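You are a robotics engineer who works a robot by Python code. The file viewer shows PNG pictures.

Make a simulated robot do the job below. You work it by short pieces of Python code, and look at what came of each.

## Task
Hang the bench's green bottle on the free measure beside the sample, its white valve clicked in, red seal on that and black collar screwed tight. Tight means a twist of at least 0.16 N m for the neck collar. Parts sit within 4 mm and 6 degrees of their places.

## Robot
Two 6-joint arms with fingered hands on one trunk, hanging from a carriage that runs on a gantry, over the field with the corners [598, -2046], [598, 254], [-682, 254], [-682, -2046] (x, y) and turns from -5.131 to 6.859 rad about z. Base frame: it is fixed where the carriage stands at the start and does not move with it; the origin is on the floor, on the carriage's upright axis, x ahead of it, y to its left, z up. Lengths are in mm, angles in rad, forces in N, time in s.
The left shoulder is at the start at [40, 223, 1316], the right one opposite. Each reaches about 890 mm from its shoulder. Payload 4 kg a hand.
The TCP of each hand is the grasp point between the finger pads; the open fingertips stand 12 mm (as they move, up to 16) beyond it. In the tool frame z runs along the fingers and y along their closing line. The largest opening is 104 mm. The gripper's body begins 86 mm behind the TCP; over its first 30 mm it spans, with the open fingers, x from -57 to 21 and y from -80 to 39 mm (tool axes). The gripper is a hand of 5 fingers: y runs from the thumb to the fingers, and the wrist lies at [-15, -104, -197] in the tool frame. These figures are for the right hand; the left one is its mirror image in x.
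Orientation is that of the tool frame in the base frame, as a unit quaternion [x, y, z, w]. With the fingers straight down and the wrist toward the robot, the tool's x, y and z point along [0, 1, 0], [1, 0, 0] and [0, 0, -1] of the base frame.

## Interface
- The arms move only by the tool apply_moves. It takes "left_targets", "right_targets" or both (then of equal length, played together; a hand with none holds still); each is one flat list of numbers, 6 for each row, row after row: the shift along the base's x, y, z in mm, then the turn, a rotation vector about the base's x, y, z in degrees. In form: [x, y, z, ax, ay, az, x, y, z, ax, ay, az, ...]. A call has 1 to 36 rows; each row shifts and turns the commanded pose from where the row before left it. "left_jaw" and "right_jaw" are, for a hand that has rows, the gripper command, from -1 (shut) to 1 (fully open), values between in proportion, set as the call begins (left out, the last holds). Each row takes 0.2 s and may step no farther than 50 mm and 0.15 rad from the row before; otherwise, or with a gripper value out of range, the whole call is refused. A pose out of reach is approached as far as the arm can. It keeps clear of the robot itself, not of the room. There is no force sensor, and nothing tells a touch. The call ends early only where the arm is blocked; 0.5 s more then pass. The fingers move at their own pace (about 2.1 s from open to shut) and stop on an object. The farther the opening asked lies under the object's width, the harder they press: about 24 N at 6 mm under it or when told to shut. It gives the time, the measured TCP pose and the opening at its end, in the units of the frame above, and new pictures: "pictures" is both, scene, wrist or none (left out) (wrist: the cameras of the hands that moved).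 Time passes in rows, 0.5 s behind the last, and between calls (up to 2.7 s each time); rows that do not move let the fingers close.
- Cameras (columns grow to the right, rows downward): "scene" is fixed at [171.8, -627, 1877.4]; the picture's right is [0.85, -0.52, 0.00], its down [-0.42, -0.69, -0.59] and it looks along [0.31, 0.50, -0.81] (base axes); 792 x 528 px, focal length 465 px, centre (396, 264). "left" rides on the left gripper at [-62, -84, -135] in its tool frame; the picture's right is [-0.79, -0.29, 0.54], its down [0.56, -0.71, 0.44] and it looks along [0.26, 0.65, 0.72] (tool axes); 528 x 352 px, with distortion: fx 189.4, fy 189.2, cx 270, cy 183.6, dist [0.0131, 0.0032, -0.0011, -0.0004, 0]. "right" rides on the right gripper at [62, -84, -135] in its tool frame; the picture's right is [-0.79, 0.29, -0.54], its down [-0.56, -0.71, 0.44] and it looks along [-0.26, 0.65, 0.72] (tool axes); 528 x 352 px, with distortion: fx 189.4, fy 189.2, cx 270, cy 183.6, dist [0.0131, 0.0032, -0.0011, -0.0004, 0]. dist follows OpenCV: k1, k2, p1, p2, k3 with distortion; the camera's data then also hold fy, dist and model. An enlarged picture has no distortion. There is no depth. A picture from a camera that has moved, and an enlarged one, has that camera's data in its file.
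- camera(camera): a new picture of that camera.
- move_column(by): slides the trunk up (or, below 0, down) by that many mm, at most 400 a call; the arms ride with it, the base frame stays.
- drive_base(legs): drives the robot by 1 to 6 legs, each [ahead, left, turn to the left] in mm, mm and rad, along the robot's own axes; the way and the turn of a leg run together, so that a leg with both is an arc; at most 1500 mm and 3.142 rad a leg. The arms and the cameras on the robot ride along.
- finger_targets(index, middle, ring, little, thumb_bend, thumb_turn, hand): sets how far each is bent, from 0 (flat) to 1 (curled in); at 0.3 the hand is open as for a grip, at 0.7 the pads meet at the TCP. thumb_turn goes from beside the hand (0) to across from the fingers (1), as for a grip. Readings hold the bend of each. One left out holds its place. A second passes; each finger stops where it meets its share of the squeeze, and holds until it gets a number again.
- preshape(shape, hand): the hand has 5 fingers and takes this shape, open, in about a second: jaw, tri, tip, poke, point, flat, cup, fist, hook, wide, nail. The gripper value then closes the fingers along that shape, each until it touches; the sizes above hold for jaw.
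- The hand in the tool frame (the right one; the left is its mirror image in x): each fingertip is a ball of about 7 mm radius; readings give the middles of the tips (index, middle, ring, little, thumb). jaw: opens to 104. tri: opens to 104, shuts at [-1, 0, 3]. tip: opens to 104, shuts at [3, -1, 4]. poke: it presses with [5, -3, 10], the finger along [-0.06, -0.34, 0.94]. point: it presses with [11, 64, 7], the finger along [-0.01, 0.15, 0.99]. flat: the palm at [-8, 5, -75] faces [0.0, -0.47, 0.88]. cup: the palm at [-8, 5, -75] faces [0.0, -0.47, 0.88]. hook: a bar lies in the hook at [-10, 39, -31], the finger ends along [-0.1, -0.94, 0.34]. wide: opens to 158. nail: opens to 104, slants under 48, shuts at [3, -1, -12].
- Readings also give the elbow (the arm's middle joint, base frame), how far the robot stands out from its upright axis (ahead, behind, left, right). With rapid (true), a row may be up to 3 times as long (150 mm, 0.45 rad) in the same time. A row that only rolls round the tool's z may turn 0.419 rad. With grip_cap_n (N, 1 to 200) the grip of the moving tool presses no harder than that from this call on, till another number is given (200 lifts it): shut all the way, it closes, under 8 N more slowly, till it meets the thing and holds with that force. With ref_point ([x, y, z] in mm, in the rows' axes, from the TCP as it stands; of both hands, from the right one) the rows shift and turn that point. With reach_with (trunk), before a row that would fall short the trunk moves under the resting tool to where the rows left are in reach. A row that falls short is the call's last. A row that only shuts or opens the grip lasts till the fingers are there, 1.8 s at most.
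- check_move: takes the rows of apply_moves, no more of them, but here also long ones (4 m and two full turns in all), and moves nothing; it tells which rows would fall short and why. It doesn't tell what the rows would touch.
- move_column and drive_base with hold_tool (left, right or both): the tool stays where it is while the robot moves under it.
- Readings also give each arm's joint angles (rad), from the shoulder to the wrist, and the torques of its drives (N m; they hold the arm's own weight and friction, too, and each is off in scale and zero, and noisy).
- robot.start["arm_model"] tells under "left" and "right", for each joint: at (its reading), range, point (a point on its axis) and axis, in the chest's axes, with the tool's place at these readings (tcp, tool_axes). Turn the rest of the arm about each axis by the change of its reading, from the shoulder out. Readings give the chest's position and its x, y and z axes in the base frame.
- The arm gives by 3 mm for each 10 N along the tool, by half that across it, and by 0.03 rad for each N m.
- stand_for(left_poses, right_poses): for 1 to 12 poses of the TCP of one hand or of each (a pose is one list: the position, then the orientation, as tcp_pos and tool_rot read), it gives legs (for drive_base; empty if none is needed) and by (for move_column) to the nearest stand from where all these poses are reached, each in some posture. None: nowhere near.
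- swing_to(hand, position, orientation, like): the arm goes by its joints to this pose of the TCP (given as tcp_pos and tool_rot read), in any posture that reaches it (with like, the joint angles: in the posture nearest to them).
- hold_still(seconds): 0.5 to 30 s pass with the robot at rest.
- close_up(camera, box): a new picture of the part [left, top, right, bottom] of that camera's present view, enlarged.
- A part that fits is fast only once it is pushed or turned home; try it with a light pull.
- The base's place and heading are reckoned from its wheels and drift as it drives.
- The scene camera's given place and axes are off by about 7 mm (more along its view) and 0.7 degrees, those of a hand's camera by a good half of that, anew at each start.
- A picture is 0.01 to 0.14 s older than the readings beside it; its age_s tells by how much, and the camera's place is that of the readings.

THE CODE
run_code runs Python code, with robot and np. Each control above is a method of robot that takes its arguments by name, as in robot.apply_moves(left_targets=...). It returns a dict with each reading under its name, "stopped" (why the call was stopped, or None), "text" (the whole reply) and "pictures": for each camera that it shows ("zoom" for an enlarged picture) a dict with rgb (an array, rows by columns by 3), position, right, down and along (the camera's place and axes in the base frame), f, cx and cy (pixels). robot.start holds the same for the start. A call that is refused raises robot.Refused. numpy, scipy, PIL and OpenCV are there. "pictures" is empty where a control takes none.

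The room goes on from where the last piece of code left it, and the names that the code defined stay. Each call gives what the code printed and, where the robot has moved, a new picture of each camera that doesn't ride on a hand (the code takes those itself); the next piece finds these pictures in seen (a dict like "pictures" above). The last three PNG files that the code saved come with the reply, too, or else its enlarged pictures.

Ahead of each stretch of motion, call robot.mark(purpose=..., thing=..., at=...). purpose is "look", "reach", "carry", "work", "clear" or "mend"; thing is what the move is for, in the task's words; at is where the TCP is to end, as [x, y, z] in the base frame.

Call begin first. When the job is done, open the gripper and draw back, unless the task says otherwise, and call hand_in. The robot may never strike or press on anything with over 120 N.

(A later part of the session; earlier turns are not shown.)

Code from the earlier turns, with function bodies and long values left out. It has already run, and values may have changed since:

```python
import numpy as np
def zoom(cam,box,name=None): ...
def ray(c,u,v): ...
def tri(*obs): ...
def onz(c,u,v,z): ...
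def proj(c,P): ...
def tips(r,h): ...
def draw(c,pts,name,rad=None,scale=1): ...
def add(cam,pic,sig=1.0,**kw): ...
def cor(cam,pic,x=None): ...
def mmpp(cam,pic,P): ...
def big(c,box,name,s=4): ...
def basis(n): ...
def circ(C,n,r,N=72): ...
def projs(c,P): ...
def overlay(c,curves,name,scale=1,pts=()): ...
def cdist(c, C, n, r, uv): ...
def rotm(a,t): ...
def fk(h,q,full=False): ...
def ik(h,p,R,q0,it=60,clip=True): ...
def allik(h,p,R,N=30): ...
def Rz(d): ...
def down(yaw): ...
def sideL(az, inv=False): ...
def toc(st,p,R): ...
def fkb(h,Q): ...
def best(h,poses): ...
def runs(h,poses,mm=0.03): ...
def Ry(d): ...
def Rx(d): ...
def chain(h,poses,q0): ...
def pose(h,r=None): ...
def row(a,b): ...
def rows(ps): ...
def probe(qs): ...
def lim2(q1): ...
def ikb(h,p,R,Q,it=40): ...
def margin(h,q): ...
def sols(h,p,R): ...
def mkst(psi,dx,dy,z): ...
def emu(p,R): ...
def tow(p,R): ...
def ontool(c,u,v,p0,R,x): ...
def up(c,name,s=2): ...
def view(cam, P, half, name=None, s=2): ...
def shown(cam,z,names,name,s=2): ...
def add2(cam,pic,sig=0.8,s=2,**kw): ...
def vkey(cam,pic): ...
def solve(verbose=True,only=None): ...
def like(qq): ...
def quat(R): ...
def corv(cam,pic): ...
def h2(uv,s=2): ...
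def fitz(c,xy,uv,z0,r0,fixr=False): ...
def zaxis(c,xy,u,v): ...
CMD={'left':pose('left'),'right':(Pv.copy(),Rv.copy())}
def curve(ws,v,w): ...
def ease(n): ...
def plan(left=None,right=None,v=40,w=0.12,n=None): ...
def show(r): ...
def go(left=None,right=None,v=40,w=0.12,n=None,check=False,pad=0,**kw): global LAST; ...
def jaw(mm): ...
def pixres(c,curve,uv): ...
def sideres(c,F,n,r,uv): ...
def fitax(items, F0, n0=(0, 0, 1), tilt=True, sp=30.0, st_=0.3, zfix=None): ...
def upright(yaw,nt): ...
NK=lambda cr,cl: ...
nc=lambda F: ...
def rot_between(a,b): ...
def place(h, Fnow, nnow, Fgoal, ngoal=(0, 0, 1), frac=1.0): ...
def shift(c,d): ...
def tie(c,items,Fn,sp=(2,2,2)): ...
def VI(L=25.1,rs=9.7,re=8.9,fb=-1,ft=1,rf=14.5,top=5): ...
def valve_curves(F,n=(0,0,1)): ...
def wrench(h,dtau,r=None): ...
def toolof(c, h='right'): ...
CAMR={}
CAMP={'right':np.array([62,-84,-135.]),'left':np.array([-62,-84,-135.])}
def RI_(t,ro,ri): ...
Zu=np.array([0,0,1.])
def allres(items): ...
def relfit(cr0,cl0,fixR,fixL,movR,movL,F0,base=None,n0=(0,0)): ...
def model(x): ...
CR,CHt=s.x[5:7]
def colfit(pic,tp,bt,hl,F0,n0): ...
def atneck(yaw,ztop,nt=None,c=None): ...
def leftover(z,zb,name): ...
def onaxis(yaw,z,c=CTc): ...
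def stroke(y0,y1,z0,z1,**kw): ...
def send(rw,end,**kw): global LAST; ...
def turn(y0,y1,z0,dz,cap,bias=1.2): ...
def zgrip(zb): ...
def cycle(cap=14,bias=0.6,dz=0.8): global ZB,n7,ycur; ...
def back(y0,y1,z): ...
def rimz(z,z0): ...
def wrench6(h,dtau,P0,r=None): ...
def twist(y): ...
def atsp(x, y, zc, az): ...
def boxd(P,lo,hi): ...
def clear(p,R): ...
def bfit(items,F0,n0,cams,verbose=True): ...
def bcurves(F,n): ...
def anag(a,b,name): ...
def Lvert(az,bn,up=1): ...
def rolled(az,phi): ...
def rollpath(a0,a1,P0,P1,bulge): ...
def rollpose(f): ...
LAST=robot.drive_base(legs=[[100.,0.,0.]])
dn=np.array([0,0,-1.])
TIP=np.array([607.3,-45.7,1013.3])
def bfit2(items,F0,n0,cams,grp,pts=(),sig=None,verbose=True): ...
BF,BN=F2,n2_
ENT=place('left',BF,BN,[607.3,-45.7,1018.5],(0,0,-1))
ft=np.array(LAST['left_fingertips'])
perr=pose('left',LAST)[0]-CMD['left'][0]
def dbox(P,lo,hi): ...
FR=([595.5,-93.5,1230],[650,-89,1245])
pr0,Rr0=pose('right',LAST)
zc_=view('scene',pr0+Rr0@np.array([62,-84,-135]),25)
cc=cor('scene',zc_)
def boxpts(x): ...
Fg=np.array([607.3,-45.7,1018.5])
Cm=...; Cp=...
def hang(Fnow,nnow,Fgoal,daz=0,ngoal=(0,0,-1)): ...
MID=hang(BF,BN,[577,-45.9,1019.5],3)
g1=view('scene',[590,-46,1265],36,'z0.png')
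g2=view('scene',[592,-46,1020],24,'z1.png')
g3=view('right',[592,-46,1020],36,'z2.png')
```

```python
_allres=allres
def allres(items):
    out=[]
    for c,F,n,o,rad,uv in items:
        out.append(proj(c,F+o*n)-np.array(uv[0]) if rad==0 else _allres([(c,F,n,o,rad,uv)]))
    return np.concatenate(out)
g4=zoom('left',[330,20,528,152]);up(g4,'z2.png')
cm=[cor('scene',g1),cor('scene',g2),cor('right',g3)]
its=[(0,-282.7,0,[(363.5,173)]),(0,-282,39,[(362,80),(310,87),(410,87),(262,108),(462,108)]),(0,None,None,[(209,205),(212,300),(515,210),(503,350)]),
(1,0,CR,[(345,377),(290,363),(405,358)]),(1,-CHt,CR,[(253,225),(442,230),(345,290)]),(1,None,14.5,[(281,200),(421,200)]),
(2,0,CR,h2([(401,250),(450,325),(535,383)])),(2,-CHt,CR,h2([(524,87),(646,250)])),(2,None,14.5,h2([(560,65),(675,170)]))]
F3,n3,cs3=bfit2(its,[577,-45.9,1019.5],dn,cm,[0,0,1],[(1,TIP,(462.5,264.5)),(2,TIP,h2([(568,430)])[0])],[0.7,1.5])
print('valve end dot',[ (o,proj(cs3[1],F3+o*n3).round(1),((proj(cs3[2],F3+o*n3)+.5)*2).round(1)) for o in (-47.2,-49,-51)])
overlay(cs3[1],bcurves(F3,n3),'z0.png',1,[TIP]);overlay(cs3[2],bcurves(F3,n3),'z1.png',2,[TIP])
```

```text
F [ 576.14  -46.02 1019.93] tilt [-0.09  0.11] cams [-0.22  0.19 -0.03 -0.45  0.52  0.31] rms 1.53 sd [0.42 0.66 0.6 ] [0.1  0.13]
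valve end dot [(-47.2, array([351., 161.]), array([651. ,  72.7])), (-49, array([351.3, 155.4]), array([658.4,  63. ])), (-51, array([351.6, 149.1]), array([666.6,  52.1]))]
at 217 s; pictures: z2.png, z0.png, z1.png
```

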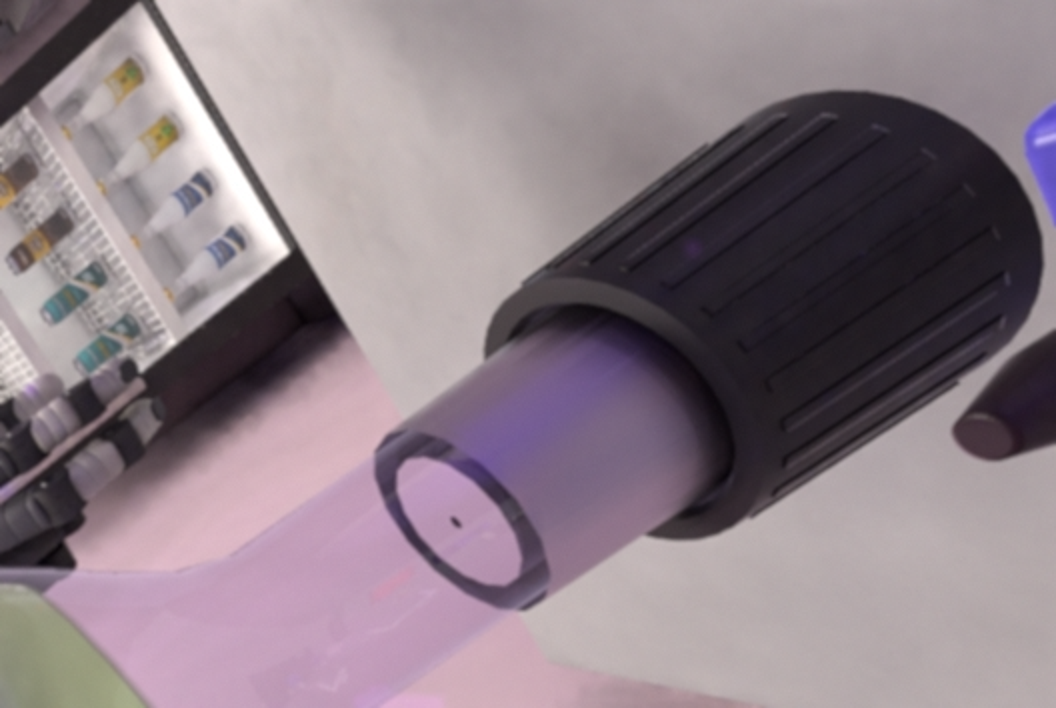

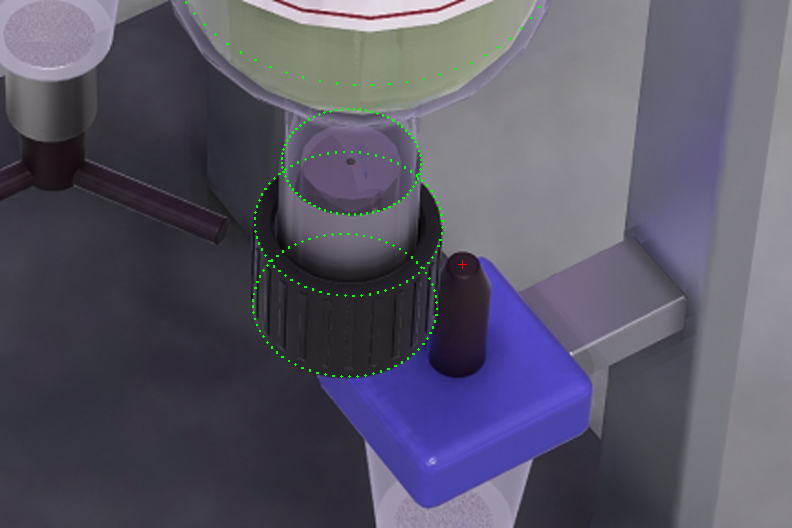

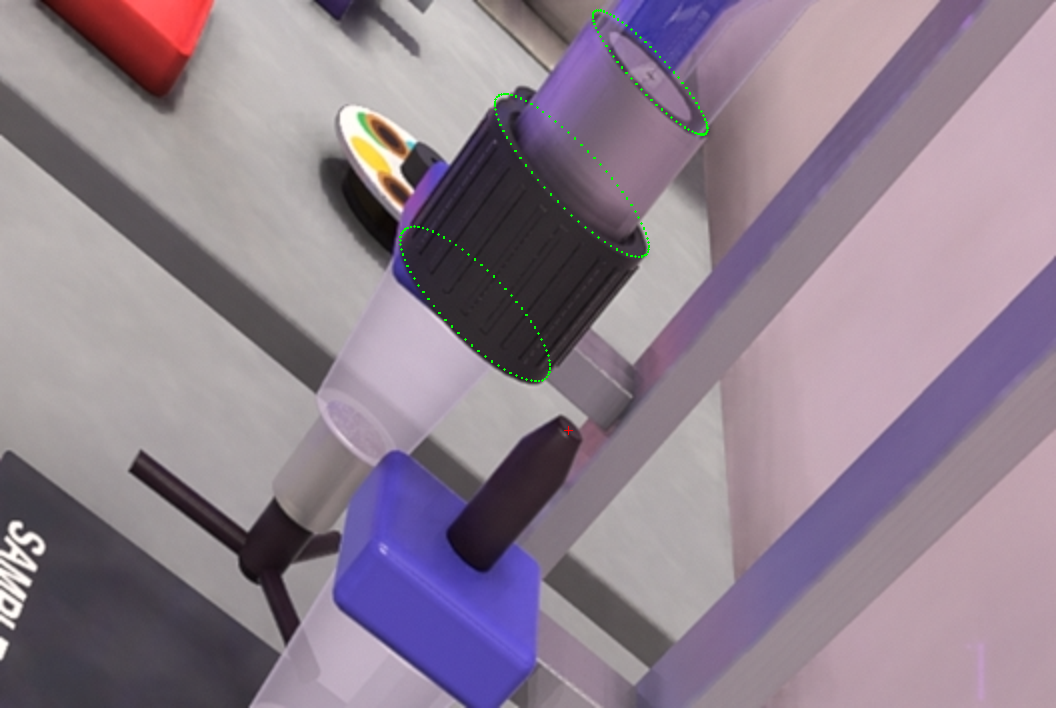

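```python
def tri3(obs):
    A=np.zeros((3,3));b=np.zeros(3)
    for c,uv,w in obs:
        p,d=ray(c,*uv);d=d/np.linalg.norm(d);M=(np.eye(3)-np.outer(d,d))*w;A+=M;b+=M@p
    return np.linalg.solve(A,b)
def rel(sets,P0):
    # offset of a point from the spike tip; each camera is shifted so that it sees the tip where it is
    obs=[]
    for c,ut,up_,w in sets:
        p,d=ray(c,*ut);d=d/np.linalg.norm(d);e=(TIP-p)-d*((TIP-p)@d);obs.append((shift(c,e),up_,w));print('  shift',e.round(1),end='')
    P=tri3(obs);print('\n  res',[((proj(c,P)-uv)*np.linalg.norm(P-c['position'])/c['f']).round(1) for c,uv,w in obs]);return P
P=rel([(cm[1],(462.5,264.5),(350.5,161),1),(cm[2],h2([(568,430)])[0],h2([(650,75)])[0],1),(cor('left',g4),h2([(985,437)])[0],h2([(456,522)])[0],.5)],None)
print(P,P-[0,0,47.2])
Fm=(F3+P-[0,0,47.2])/2
OV=hang(Fm,dn,[607.3,-45.7,1017.3])
robot.mark(purpose='carry',thing='green bottle',at=[float(x) for x in OV[0]])
go(left=[OV],v=8,w=0.02)
TQ_free=np.array(LAST['left_joint torques']);print(TQ_free)
g1=view('scene',[607,-46,1265],36,'z0.png');g2=view('scene',[607,-46,1030],20,'z1.png');g3=view('right',[607,-46,1030],30,'z2.png');g4=zoom('left',[330,20,528,152])
```

```text
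shift [-0.3  0.2  0. ]  shift [-0.6  0.3  0.4]  shift [ 1.5  2.  -1.4]
  res [array([-0.1, -0.2]), array([-0.2,  0.4]), array([-0.6,  0.1])]
[ 576.57  -45.22 1066.34] [ 576.57  -45.22 1019.14]
left at [ 610.5  -50.6 1195.4] err [ 1.13  0.38 -0.3 ] rot err [-0.18  0.11 -0.33] open 71.7 q [ 0.86  0.1   1.29  1.68 -1.58 -2.6 ]
right at [ 565.3 -400.2 1008.4] err [ 1.47  0.12 -1.6 ] rot err [0.01 0.11 0.23] open 80.0 q [ 0.5   0.52  1.49 -2.05  1.68  2.16]
t 219.1 stopped None chest [-12.9, -292.3, 1315.3]
[28.2  -0.61 -0.58 11.32  3.    2.3  -0.14]
at 219 s; pictures: scene, z0.png, z1.png, z2.png
```

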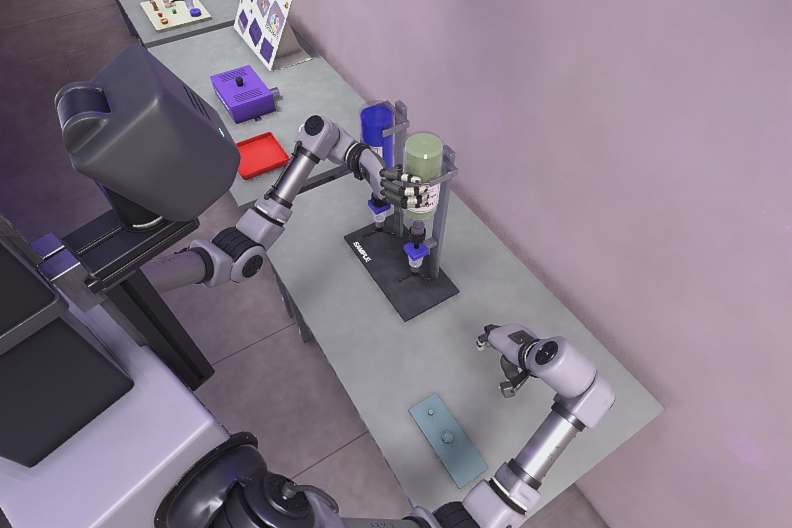

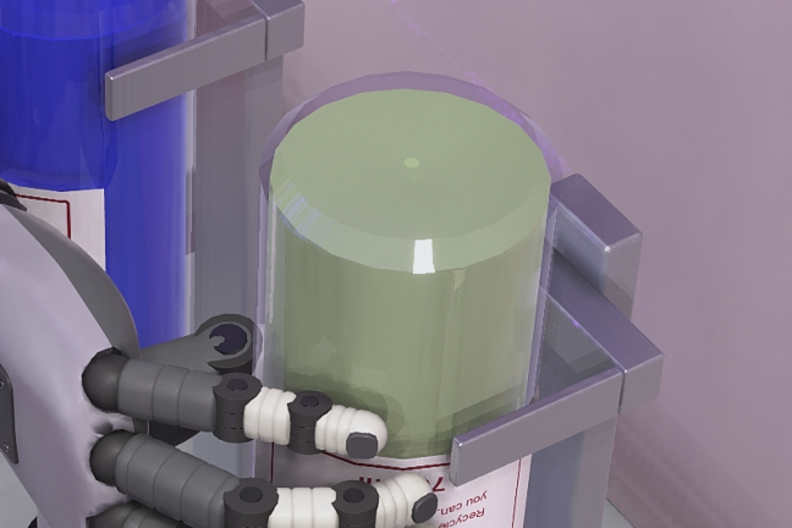

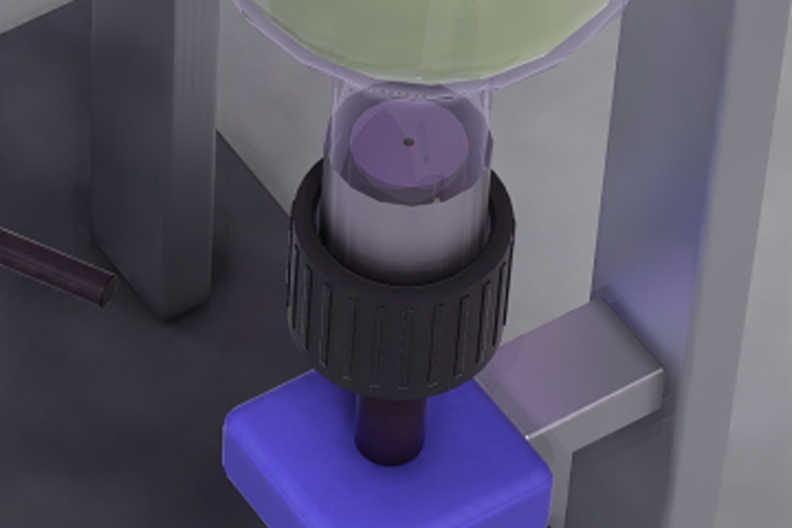

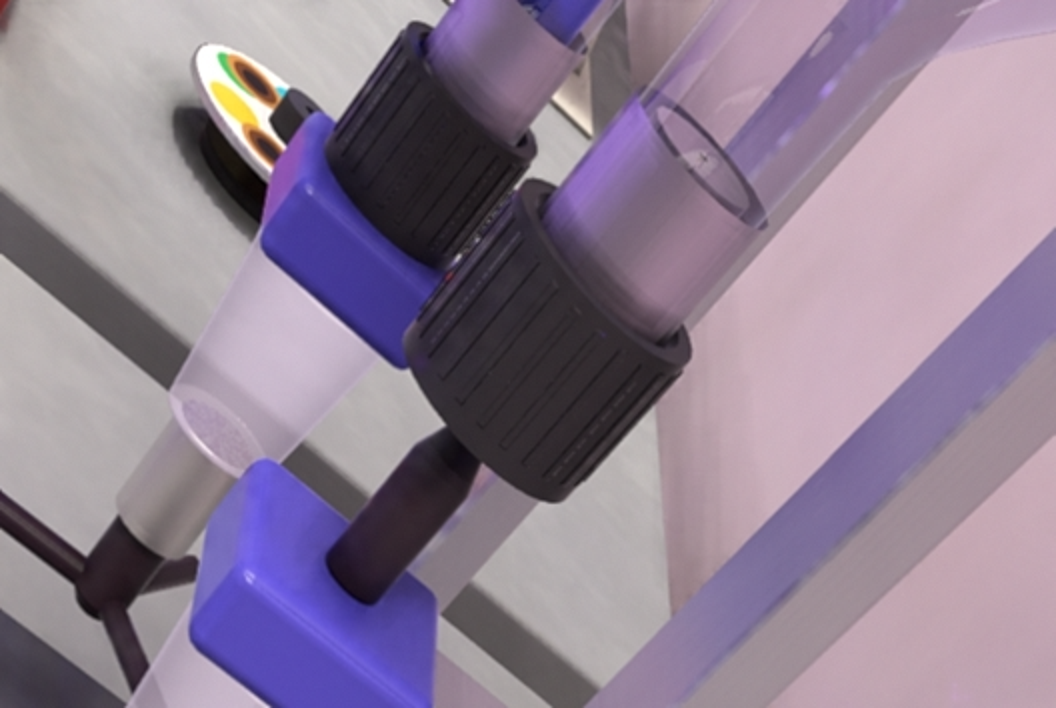

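```python
up(g4,'z2.png')
cS=shift(cor('scene',g2),[-0.3,0.2,0]);cR=cor('right',g3);cR['position']=cm[2]['position']+np.array([-0.6,0.3,0.4])
for k in ('right','down','along'): print(np.abs(cR[k]-cm[2][k]).max().round(4),end=' ')
print(cor('right',g3)['position']-cm[2]['position'])
P=tri3([(cS,(408.5,142.5),1),(cR,h2([(704,158)])[0],1)]);print(P,P-[0,0,47.2])
cT=shift(cor('scene',g1),[-0.3,0.2,0]);print('base dot',onz(cT,411.5,163,P[2]-47.2+282.7) if True else None)
spk=[circ(np.array([607.3,-45.7,z]),Zu,6.25) for z in (982.3,1003)]
overlay(cS,spk+bcurves(P-[0,0,47.2],dn)[:3],'z0.png',1);overlay(cR,spk+bcurves(P-[0,0,47.2],dn)[:3],'z1.png',2)
```

```text
0.0001 0.0001 0.0001 [ 0.  -0.1  0. ]
[ 607.41  -45.46 1064.86] [ 607.41  -45.46 1017.66]
base dot [ 607.65  -46.13 1300.36]
at 219 s; pictures: z2.png, z0.png, z1.png
```

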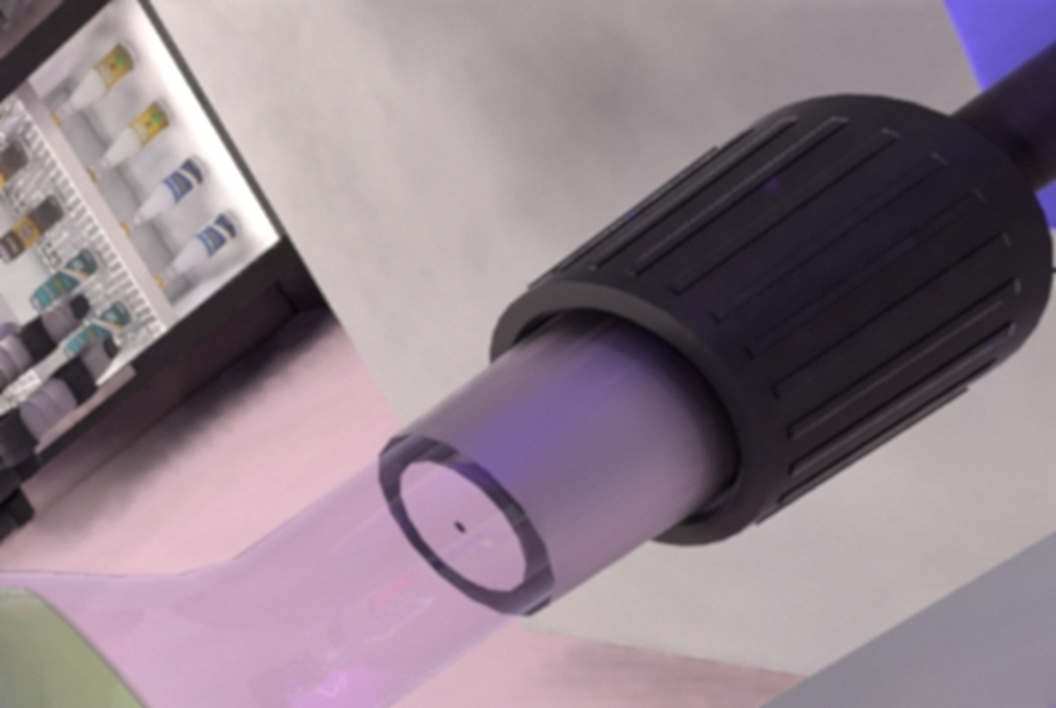

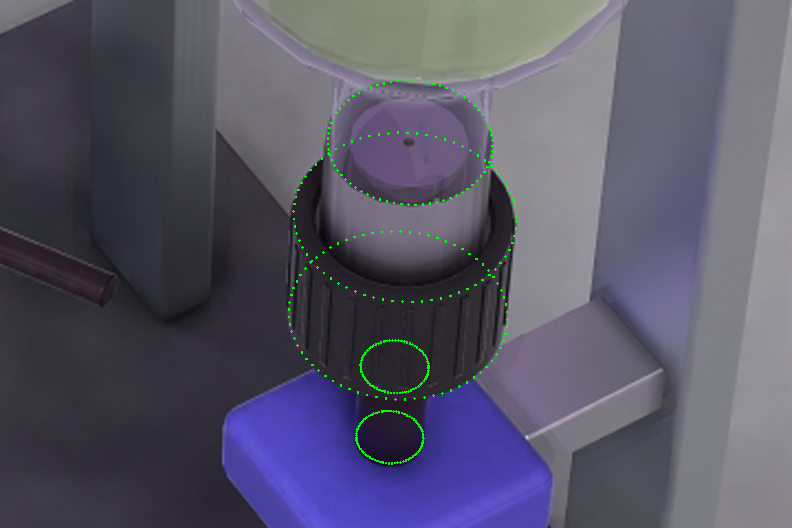

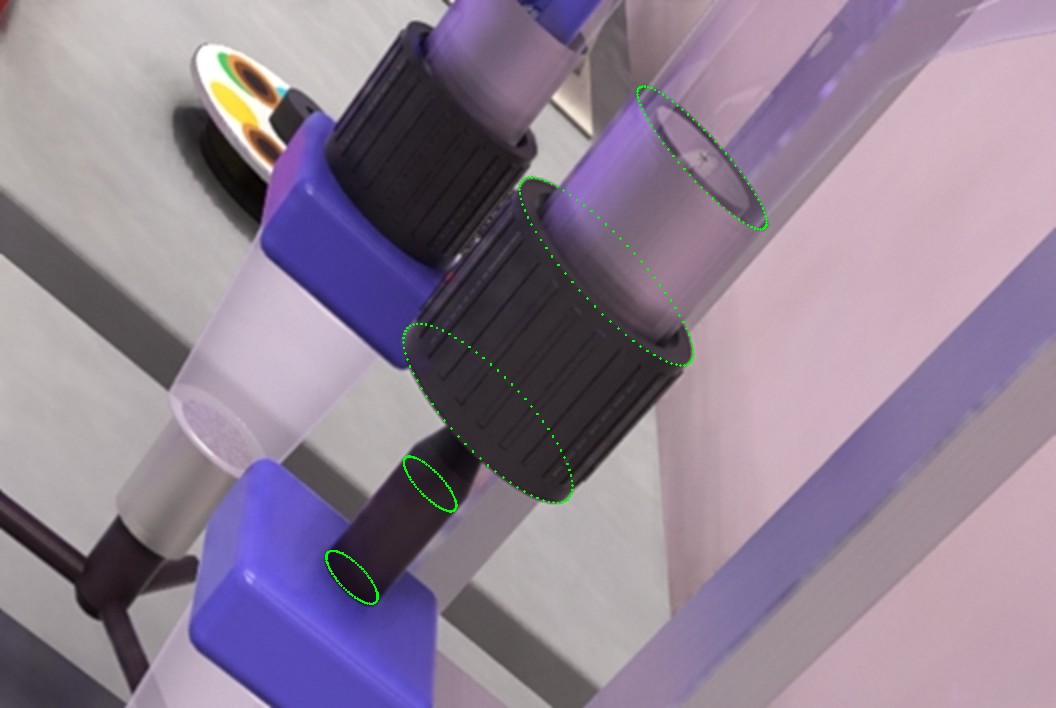

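```python
P_OV,R_OV=CMD['left'];P_OV=P_OV.copy()
robot.mark(purpose='carry',thing='green bottle',at=[float(x) for x in P_OV+[-0.1,-0.1,-35.4]])
go(left=[(P_OV+[-0.1,-0.1,-29],R_OV)],v=5)
TQ1=np.array(LAST['left_joint torques']);print(TQ1,'force',wrench('left',TQ1-TQ_free))
g1=view('scene',[607,-46,1255],36,'z0.png');g2=view('scene',[607,-46,1010],20,'z1.png');g3=view('right',[607,-46,1005],30,'z2.png')
```

```text
left at [ 611.6  -50.3 1165.6] err [ 2.33  0.78 -1.1 ] rot err [-0.18  0.11 -0.33] open 71.3 q [ 0.83  0.1   1.25  1.68 -1.58 -2.67]
right at [ 565.2 -400.2 1008.4] err [ 1.37  0.12 -1.6 ] rot err [0.01 0.11 0.23] open 80.0 q [ 0.5   0.52  1.49 -2.05  1.68  2.16]
t 221.2 stopped None chest [-12.9, -292.3, 1315.3]
[27.32 -0.11 -0.67 11.49  3.12  2.08 -0.22] force [ 1.84 -0.57  0.08]
at 221 s; pictures: scene, z0.png, z1.png, z2.png
```

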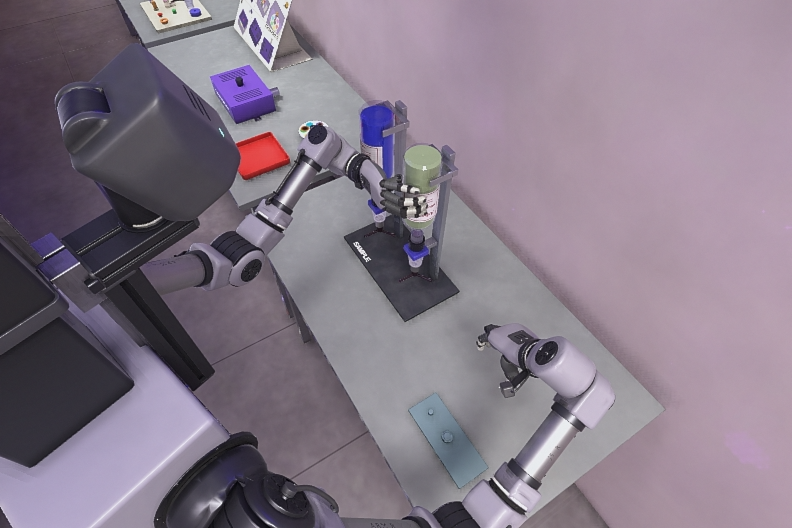

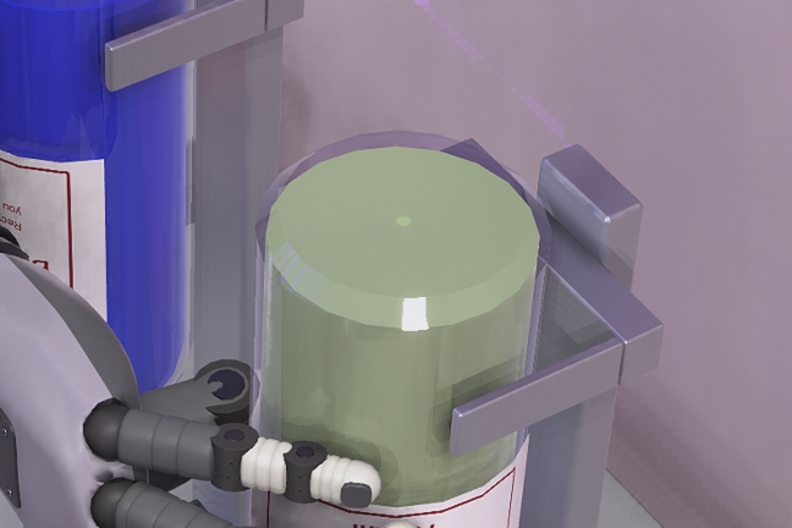

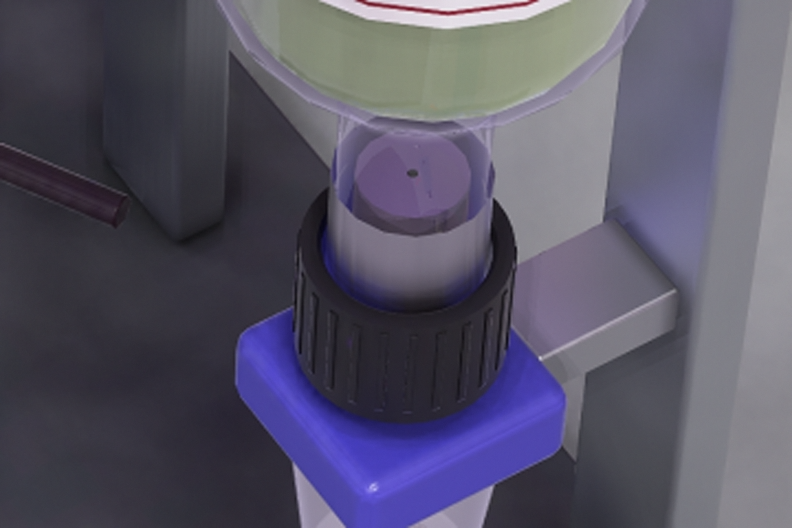

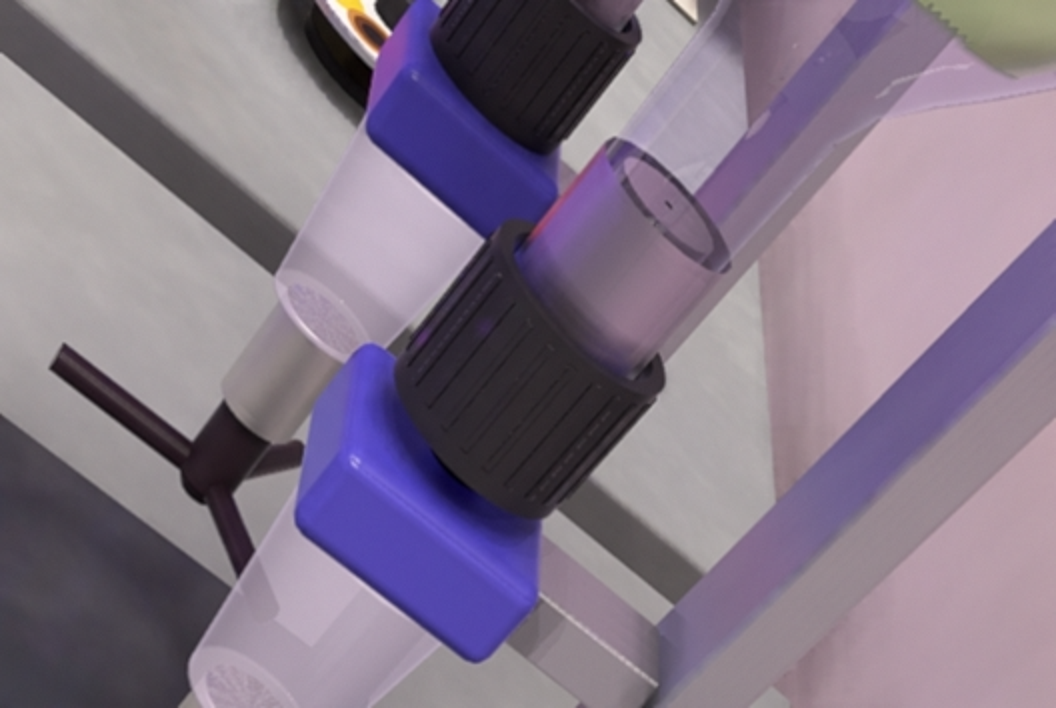

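```python
def neck(g2,uvS,g3,uvR):
    cS=shift(cor('scene',g2),[-0.3,0.2,0]);cR=shift(cor('right',g3),[-0.6,0.3,0.4])
    return tri3([(cS,uvS,1),(cR,h2([uvR])[0],1)])-[0,0,47.2]
Fn_=neck(g2,(412,173),g3,(668,205));print('collar face',Fn_)
robot.mark(purpose='work',thing='green bottle',at=[float(x) for x in P_OV+[-0.1,-0.1,-38.5]])
go(left=[(P_OV+[-0.2,-0.1,-38.5],R_OV)],v=3)
TQ2=np.array(LAST['left_joint torques']);print(TQ2,'force',wrench('left',TQ2-TQ1))
g1=view('scene',[607,-46,1255],36,'z0.png');g2=view('scene',[607,-46,1010],20,'z1.png');g3=view('right',[607,-46,1005],30,'z2.png')
```

```text
collar face [606.82 -45.43 988.18]
left at [ 611.6  -49.9 1158.5] err [2.43 1.18 1.3 ] rot err [-0.21  0.04 -0.35] open 71.3 q [ 0.82  0.1   1.24  1.68 -1.58 -2.68]
right at [ 566.2 -398.2 1008.3] err [ 2.37  2.12 -1.7 ] rot err [0.01 0.11 0.23] open 80.0 q [ 0.5   0.52  1.49 -2.05  1.68  2.16]
t 222.7 stopped None chest [-11.3, -291.8, 1316.7]
[20.85  1.75 -0.5   7.36  0.81  1.02  0.04] force [-0.33 -1.01 11.01]
at 223 s; pictures: scene, z0.png, z1.png, z2.png
```

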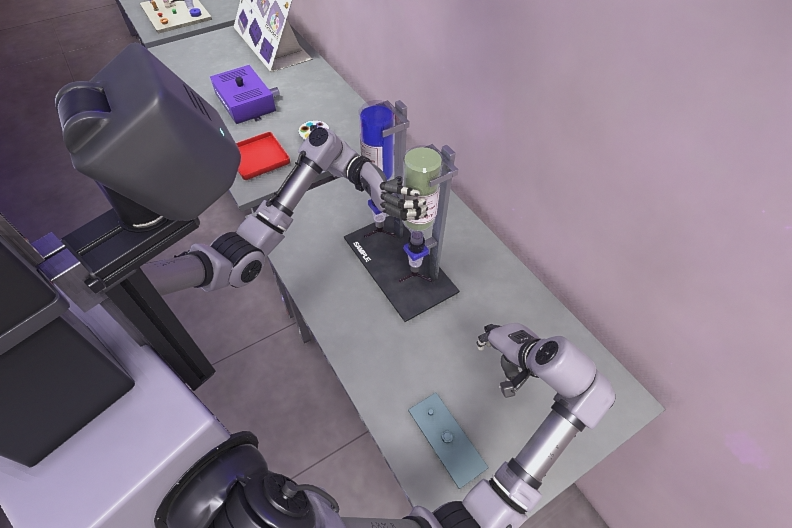

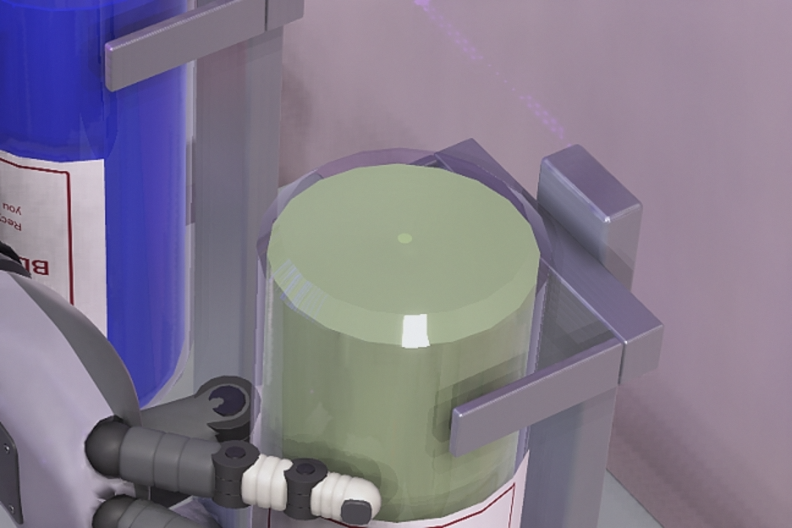

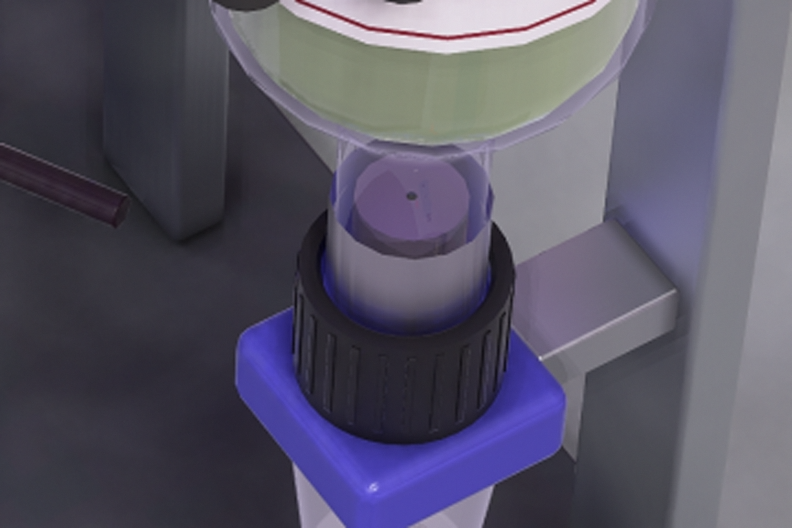

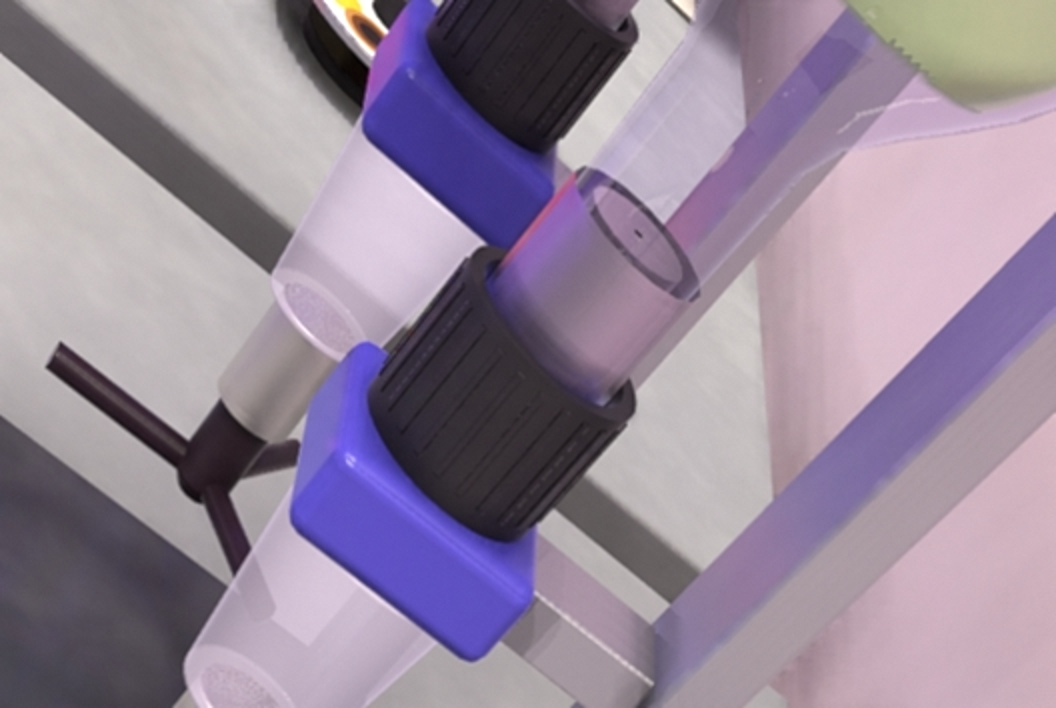

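```python
def onvert(c,uv,xy):
    p,d=ray(c,*uv);t=((np.array(xy)-p[:2])@d[:2])/(d[:2]@d[:2]);return p+t*d
cS=shift(cor('scene',g2),[-0.3,0.2,0]);Pn=onvert(cS,(411.5,196),(607.0,-45.5));print('collar face',Pn-[0,0,47.2])
cT=shift(cor('scene',g1),[-0.3,0.2,0]);print('base dot',onz(cT,405,238.5,Pn[2]-47.2+282.7))
g5=view('right',[607,20,1000],42,'z0.png')
g6=zoom('left',[330,20,528,152]);up(g6,'z1.png')
g7=view('right',[607,-46,985],16,'z2.png')
```

```text
collar face [606.94 -45.46 981.66]
base dot [ 608.51  -45.43 1264.36]
at 223 s; pictures: z0.png, z1.png, z2.png
```

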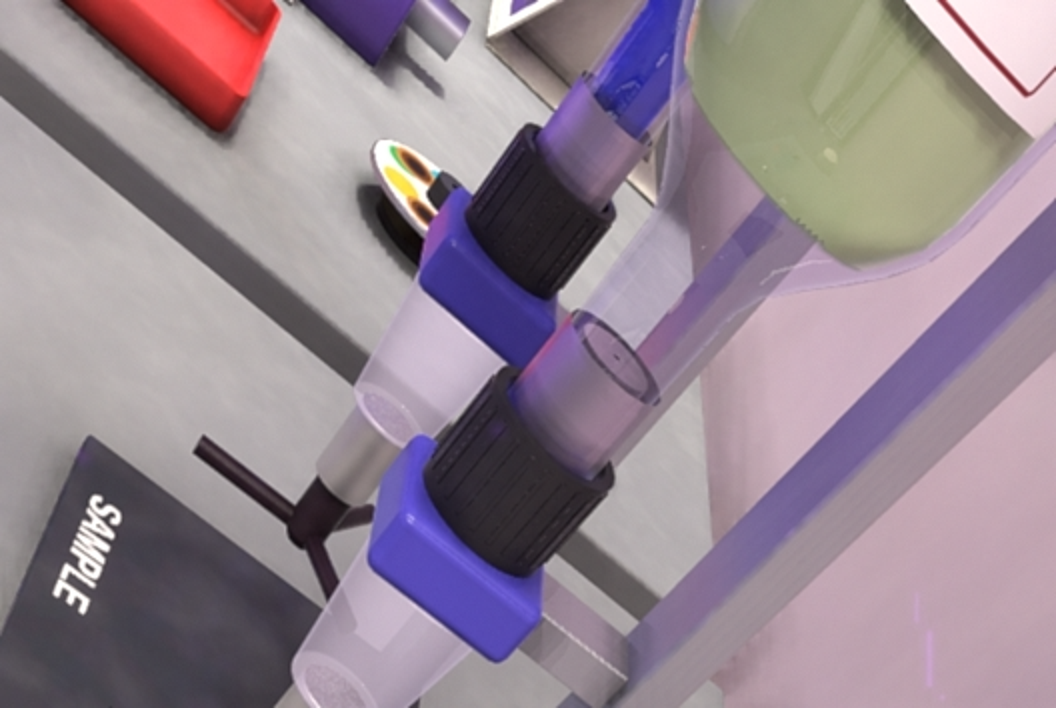

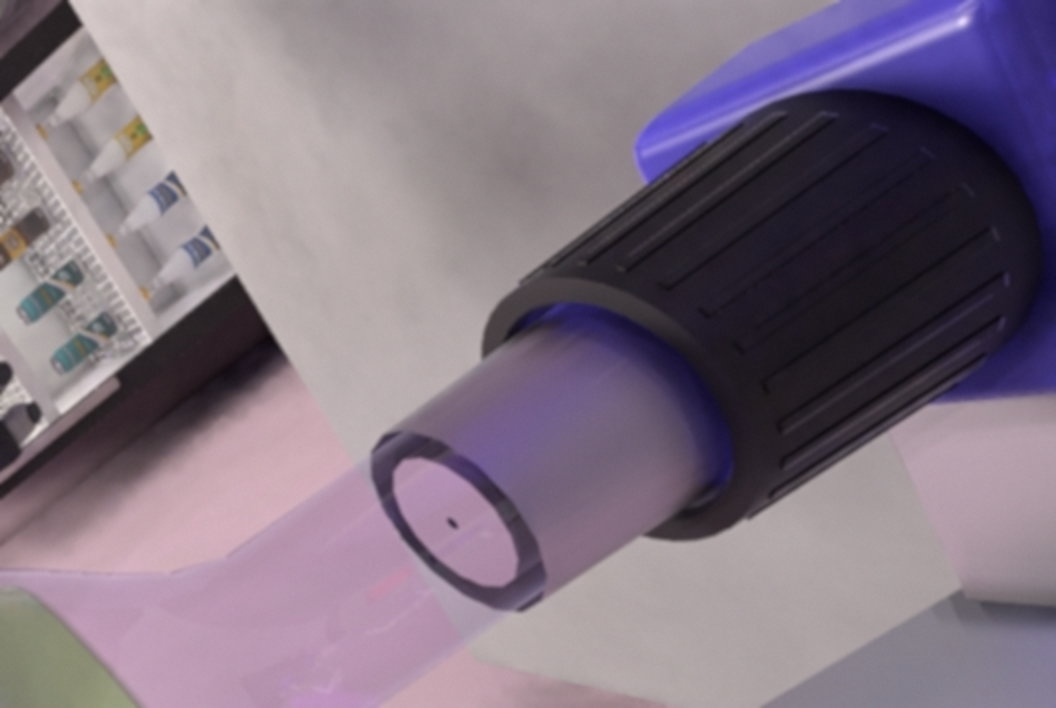

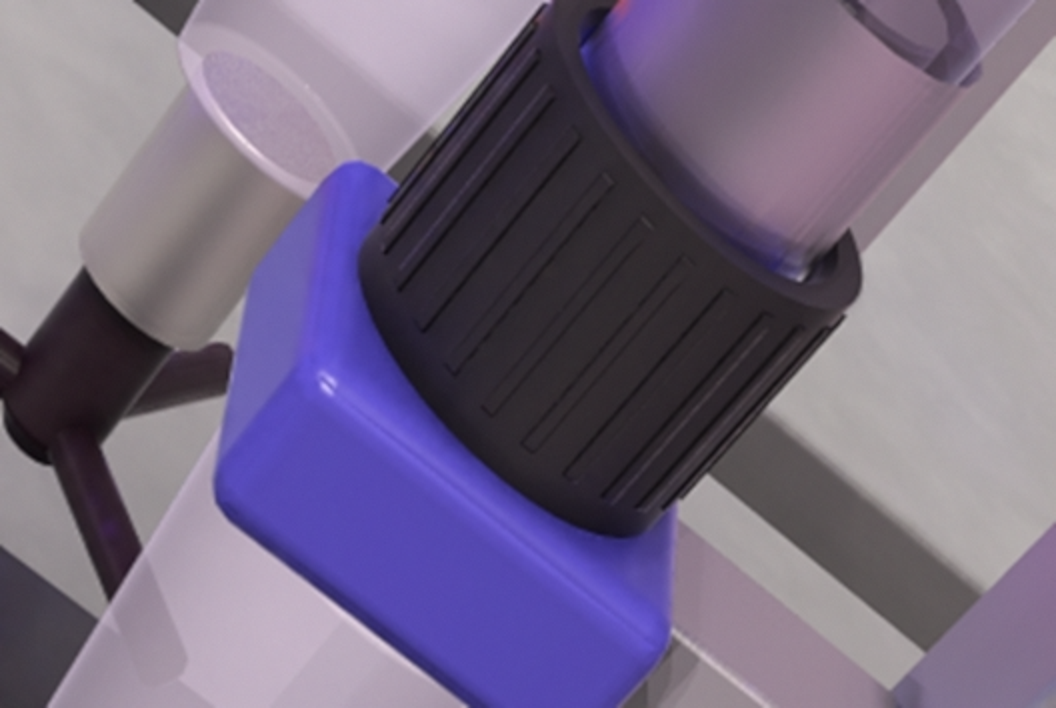

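```python
robot.mark(purpose='work',thing='green bottle',at=[float(x) for x in P_OV+[-0.4,-0.1,-43]])
go(left=[(P_OV+[-0.4,-0.1,-43],R_OV)],v=3)
TQ3=np.array(LAST['left_joint torques']);print(TQ3,'force',wrench('left',TQ3-TQ1))
g1=view('scene',[607,-46,1255],36,'z0.png');g2=view('scene',[607,-46,1010],20,'z1.png')
print(LAST['left_fingertips'])
```

```text
left at [ 612.2  -51.1 1158.7] err [ 3.23 -0.02  6.  ] rot err [-0.49  0.21 -0.18] open 71.3 q [ 0.82  0.1   1.23  1.68 -1.58 -2.68]
right at [ 566.6 -398.1 1008.4] err [ 2.77  2.22 -1.6 ] rot err [0.01 0.11 0.23] open 80.0 q [ 0.5   0.52  1.49 -2.05  1.68  2.15]
t 223.6 stopped None chest [-10.9, -291.7, 1316.7]
[15.92  2.74 -0.23  4.88 -1.13  0.37  0.12] force [-1.53 -1.5  19.21]
[[-9.3, 40.4, 4.0], [10.4, 41.1, 4.1], [29.9, 41.4, 0.4], [51.8, 40.3, -12.2], [1.8, -46.4, 3.5]]
at 224 s; pictures: scene, z0.png, z1.png
```

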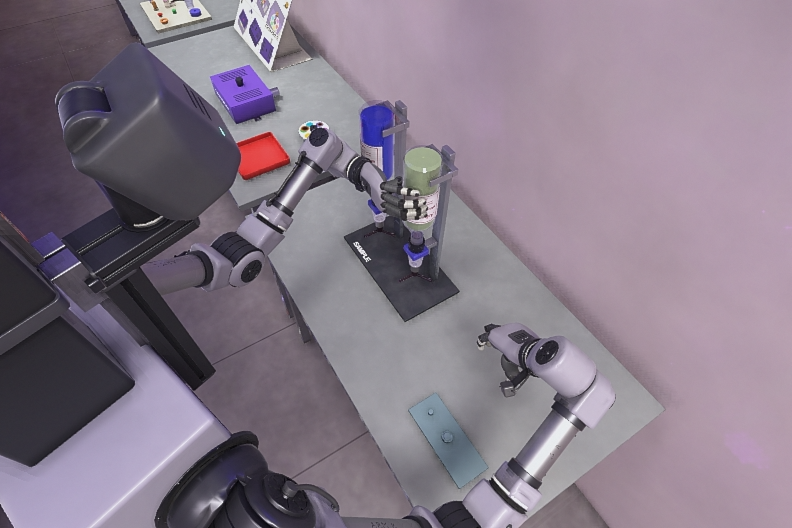

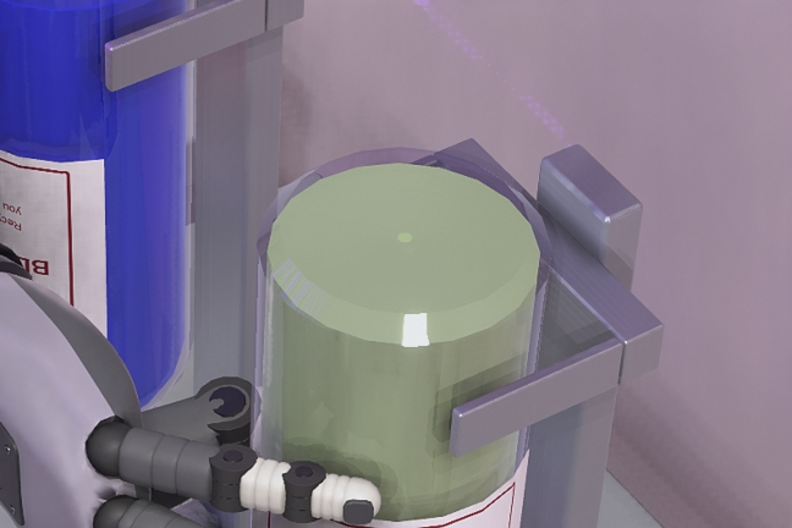

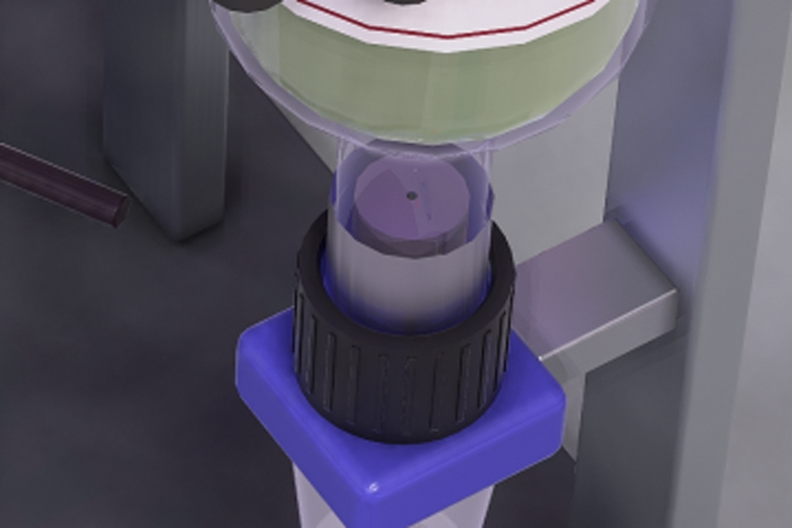

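```python
PN=P_OV+[-0.6,0,-38.5]
robot.mark(purpose='clear',thing='green bottle',at=[float(x) for x in PN])
go(left=[(PN,R_OV)],n=2,pad=3,left_jaw=1.0)
print(LAST['left_fingertips'])
g1=view('scene',[607,-46,1235],50,'z0.png');g2=view('scene',[607,-46,1010],20,'z1.png')
up(robot.camera(camera='left')['pictures']['left'],'z2.png')
```

```text
left at [ 610.4  -51.1 1156.5] err [ 1.63 -0.12 -0.7 ] rot err [ 0.02  0.22 -0.17] open 103.8 q [ 0.82  0.1   1.24  1.67 -1.58 -2.68]
right at [ 566.3 -398.  1008.6] err [ 2.47  2.32 -1.4 ] rot err [0.01 0.11 0.23] open 80.0 q [ 0.5   0.52  1.49 -2.05  1.68  2.16]
t 225.8 stopped None chest [-11.2, -291.6, 1316.6]
[[-10.3, 58.4, 3.0], [9.3, 59.6, 4.0], [30.9, 59.0, 0.4], [53.7, 53.2, -16.9], [0.1, -60.6, 0.9]]
at 226 s; pictures: scene, z0.png, z1.png, z2.png
```

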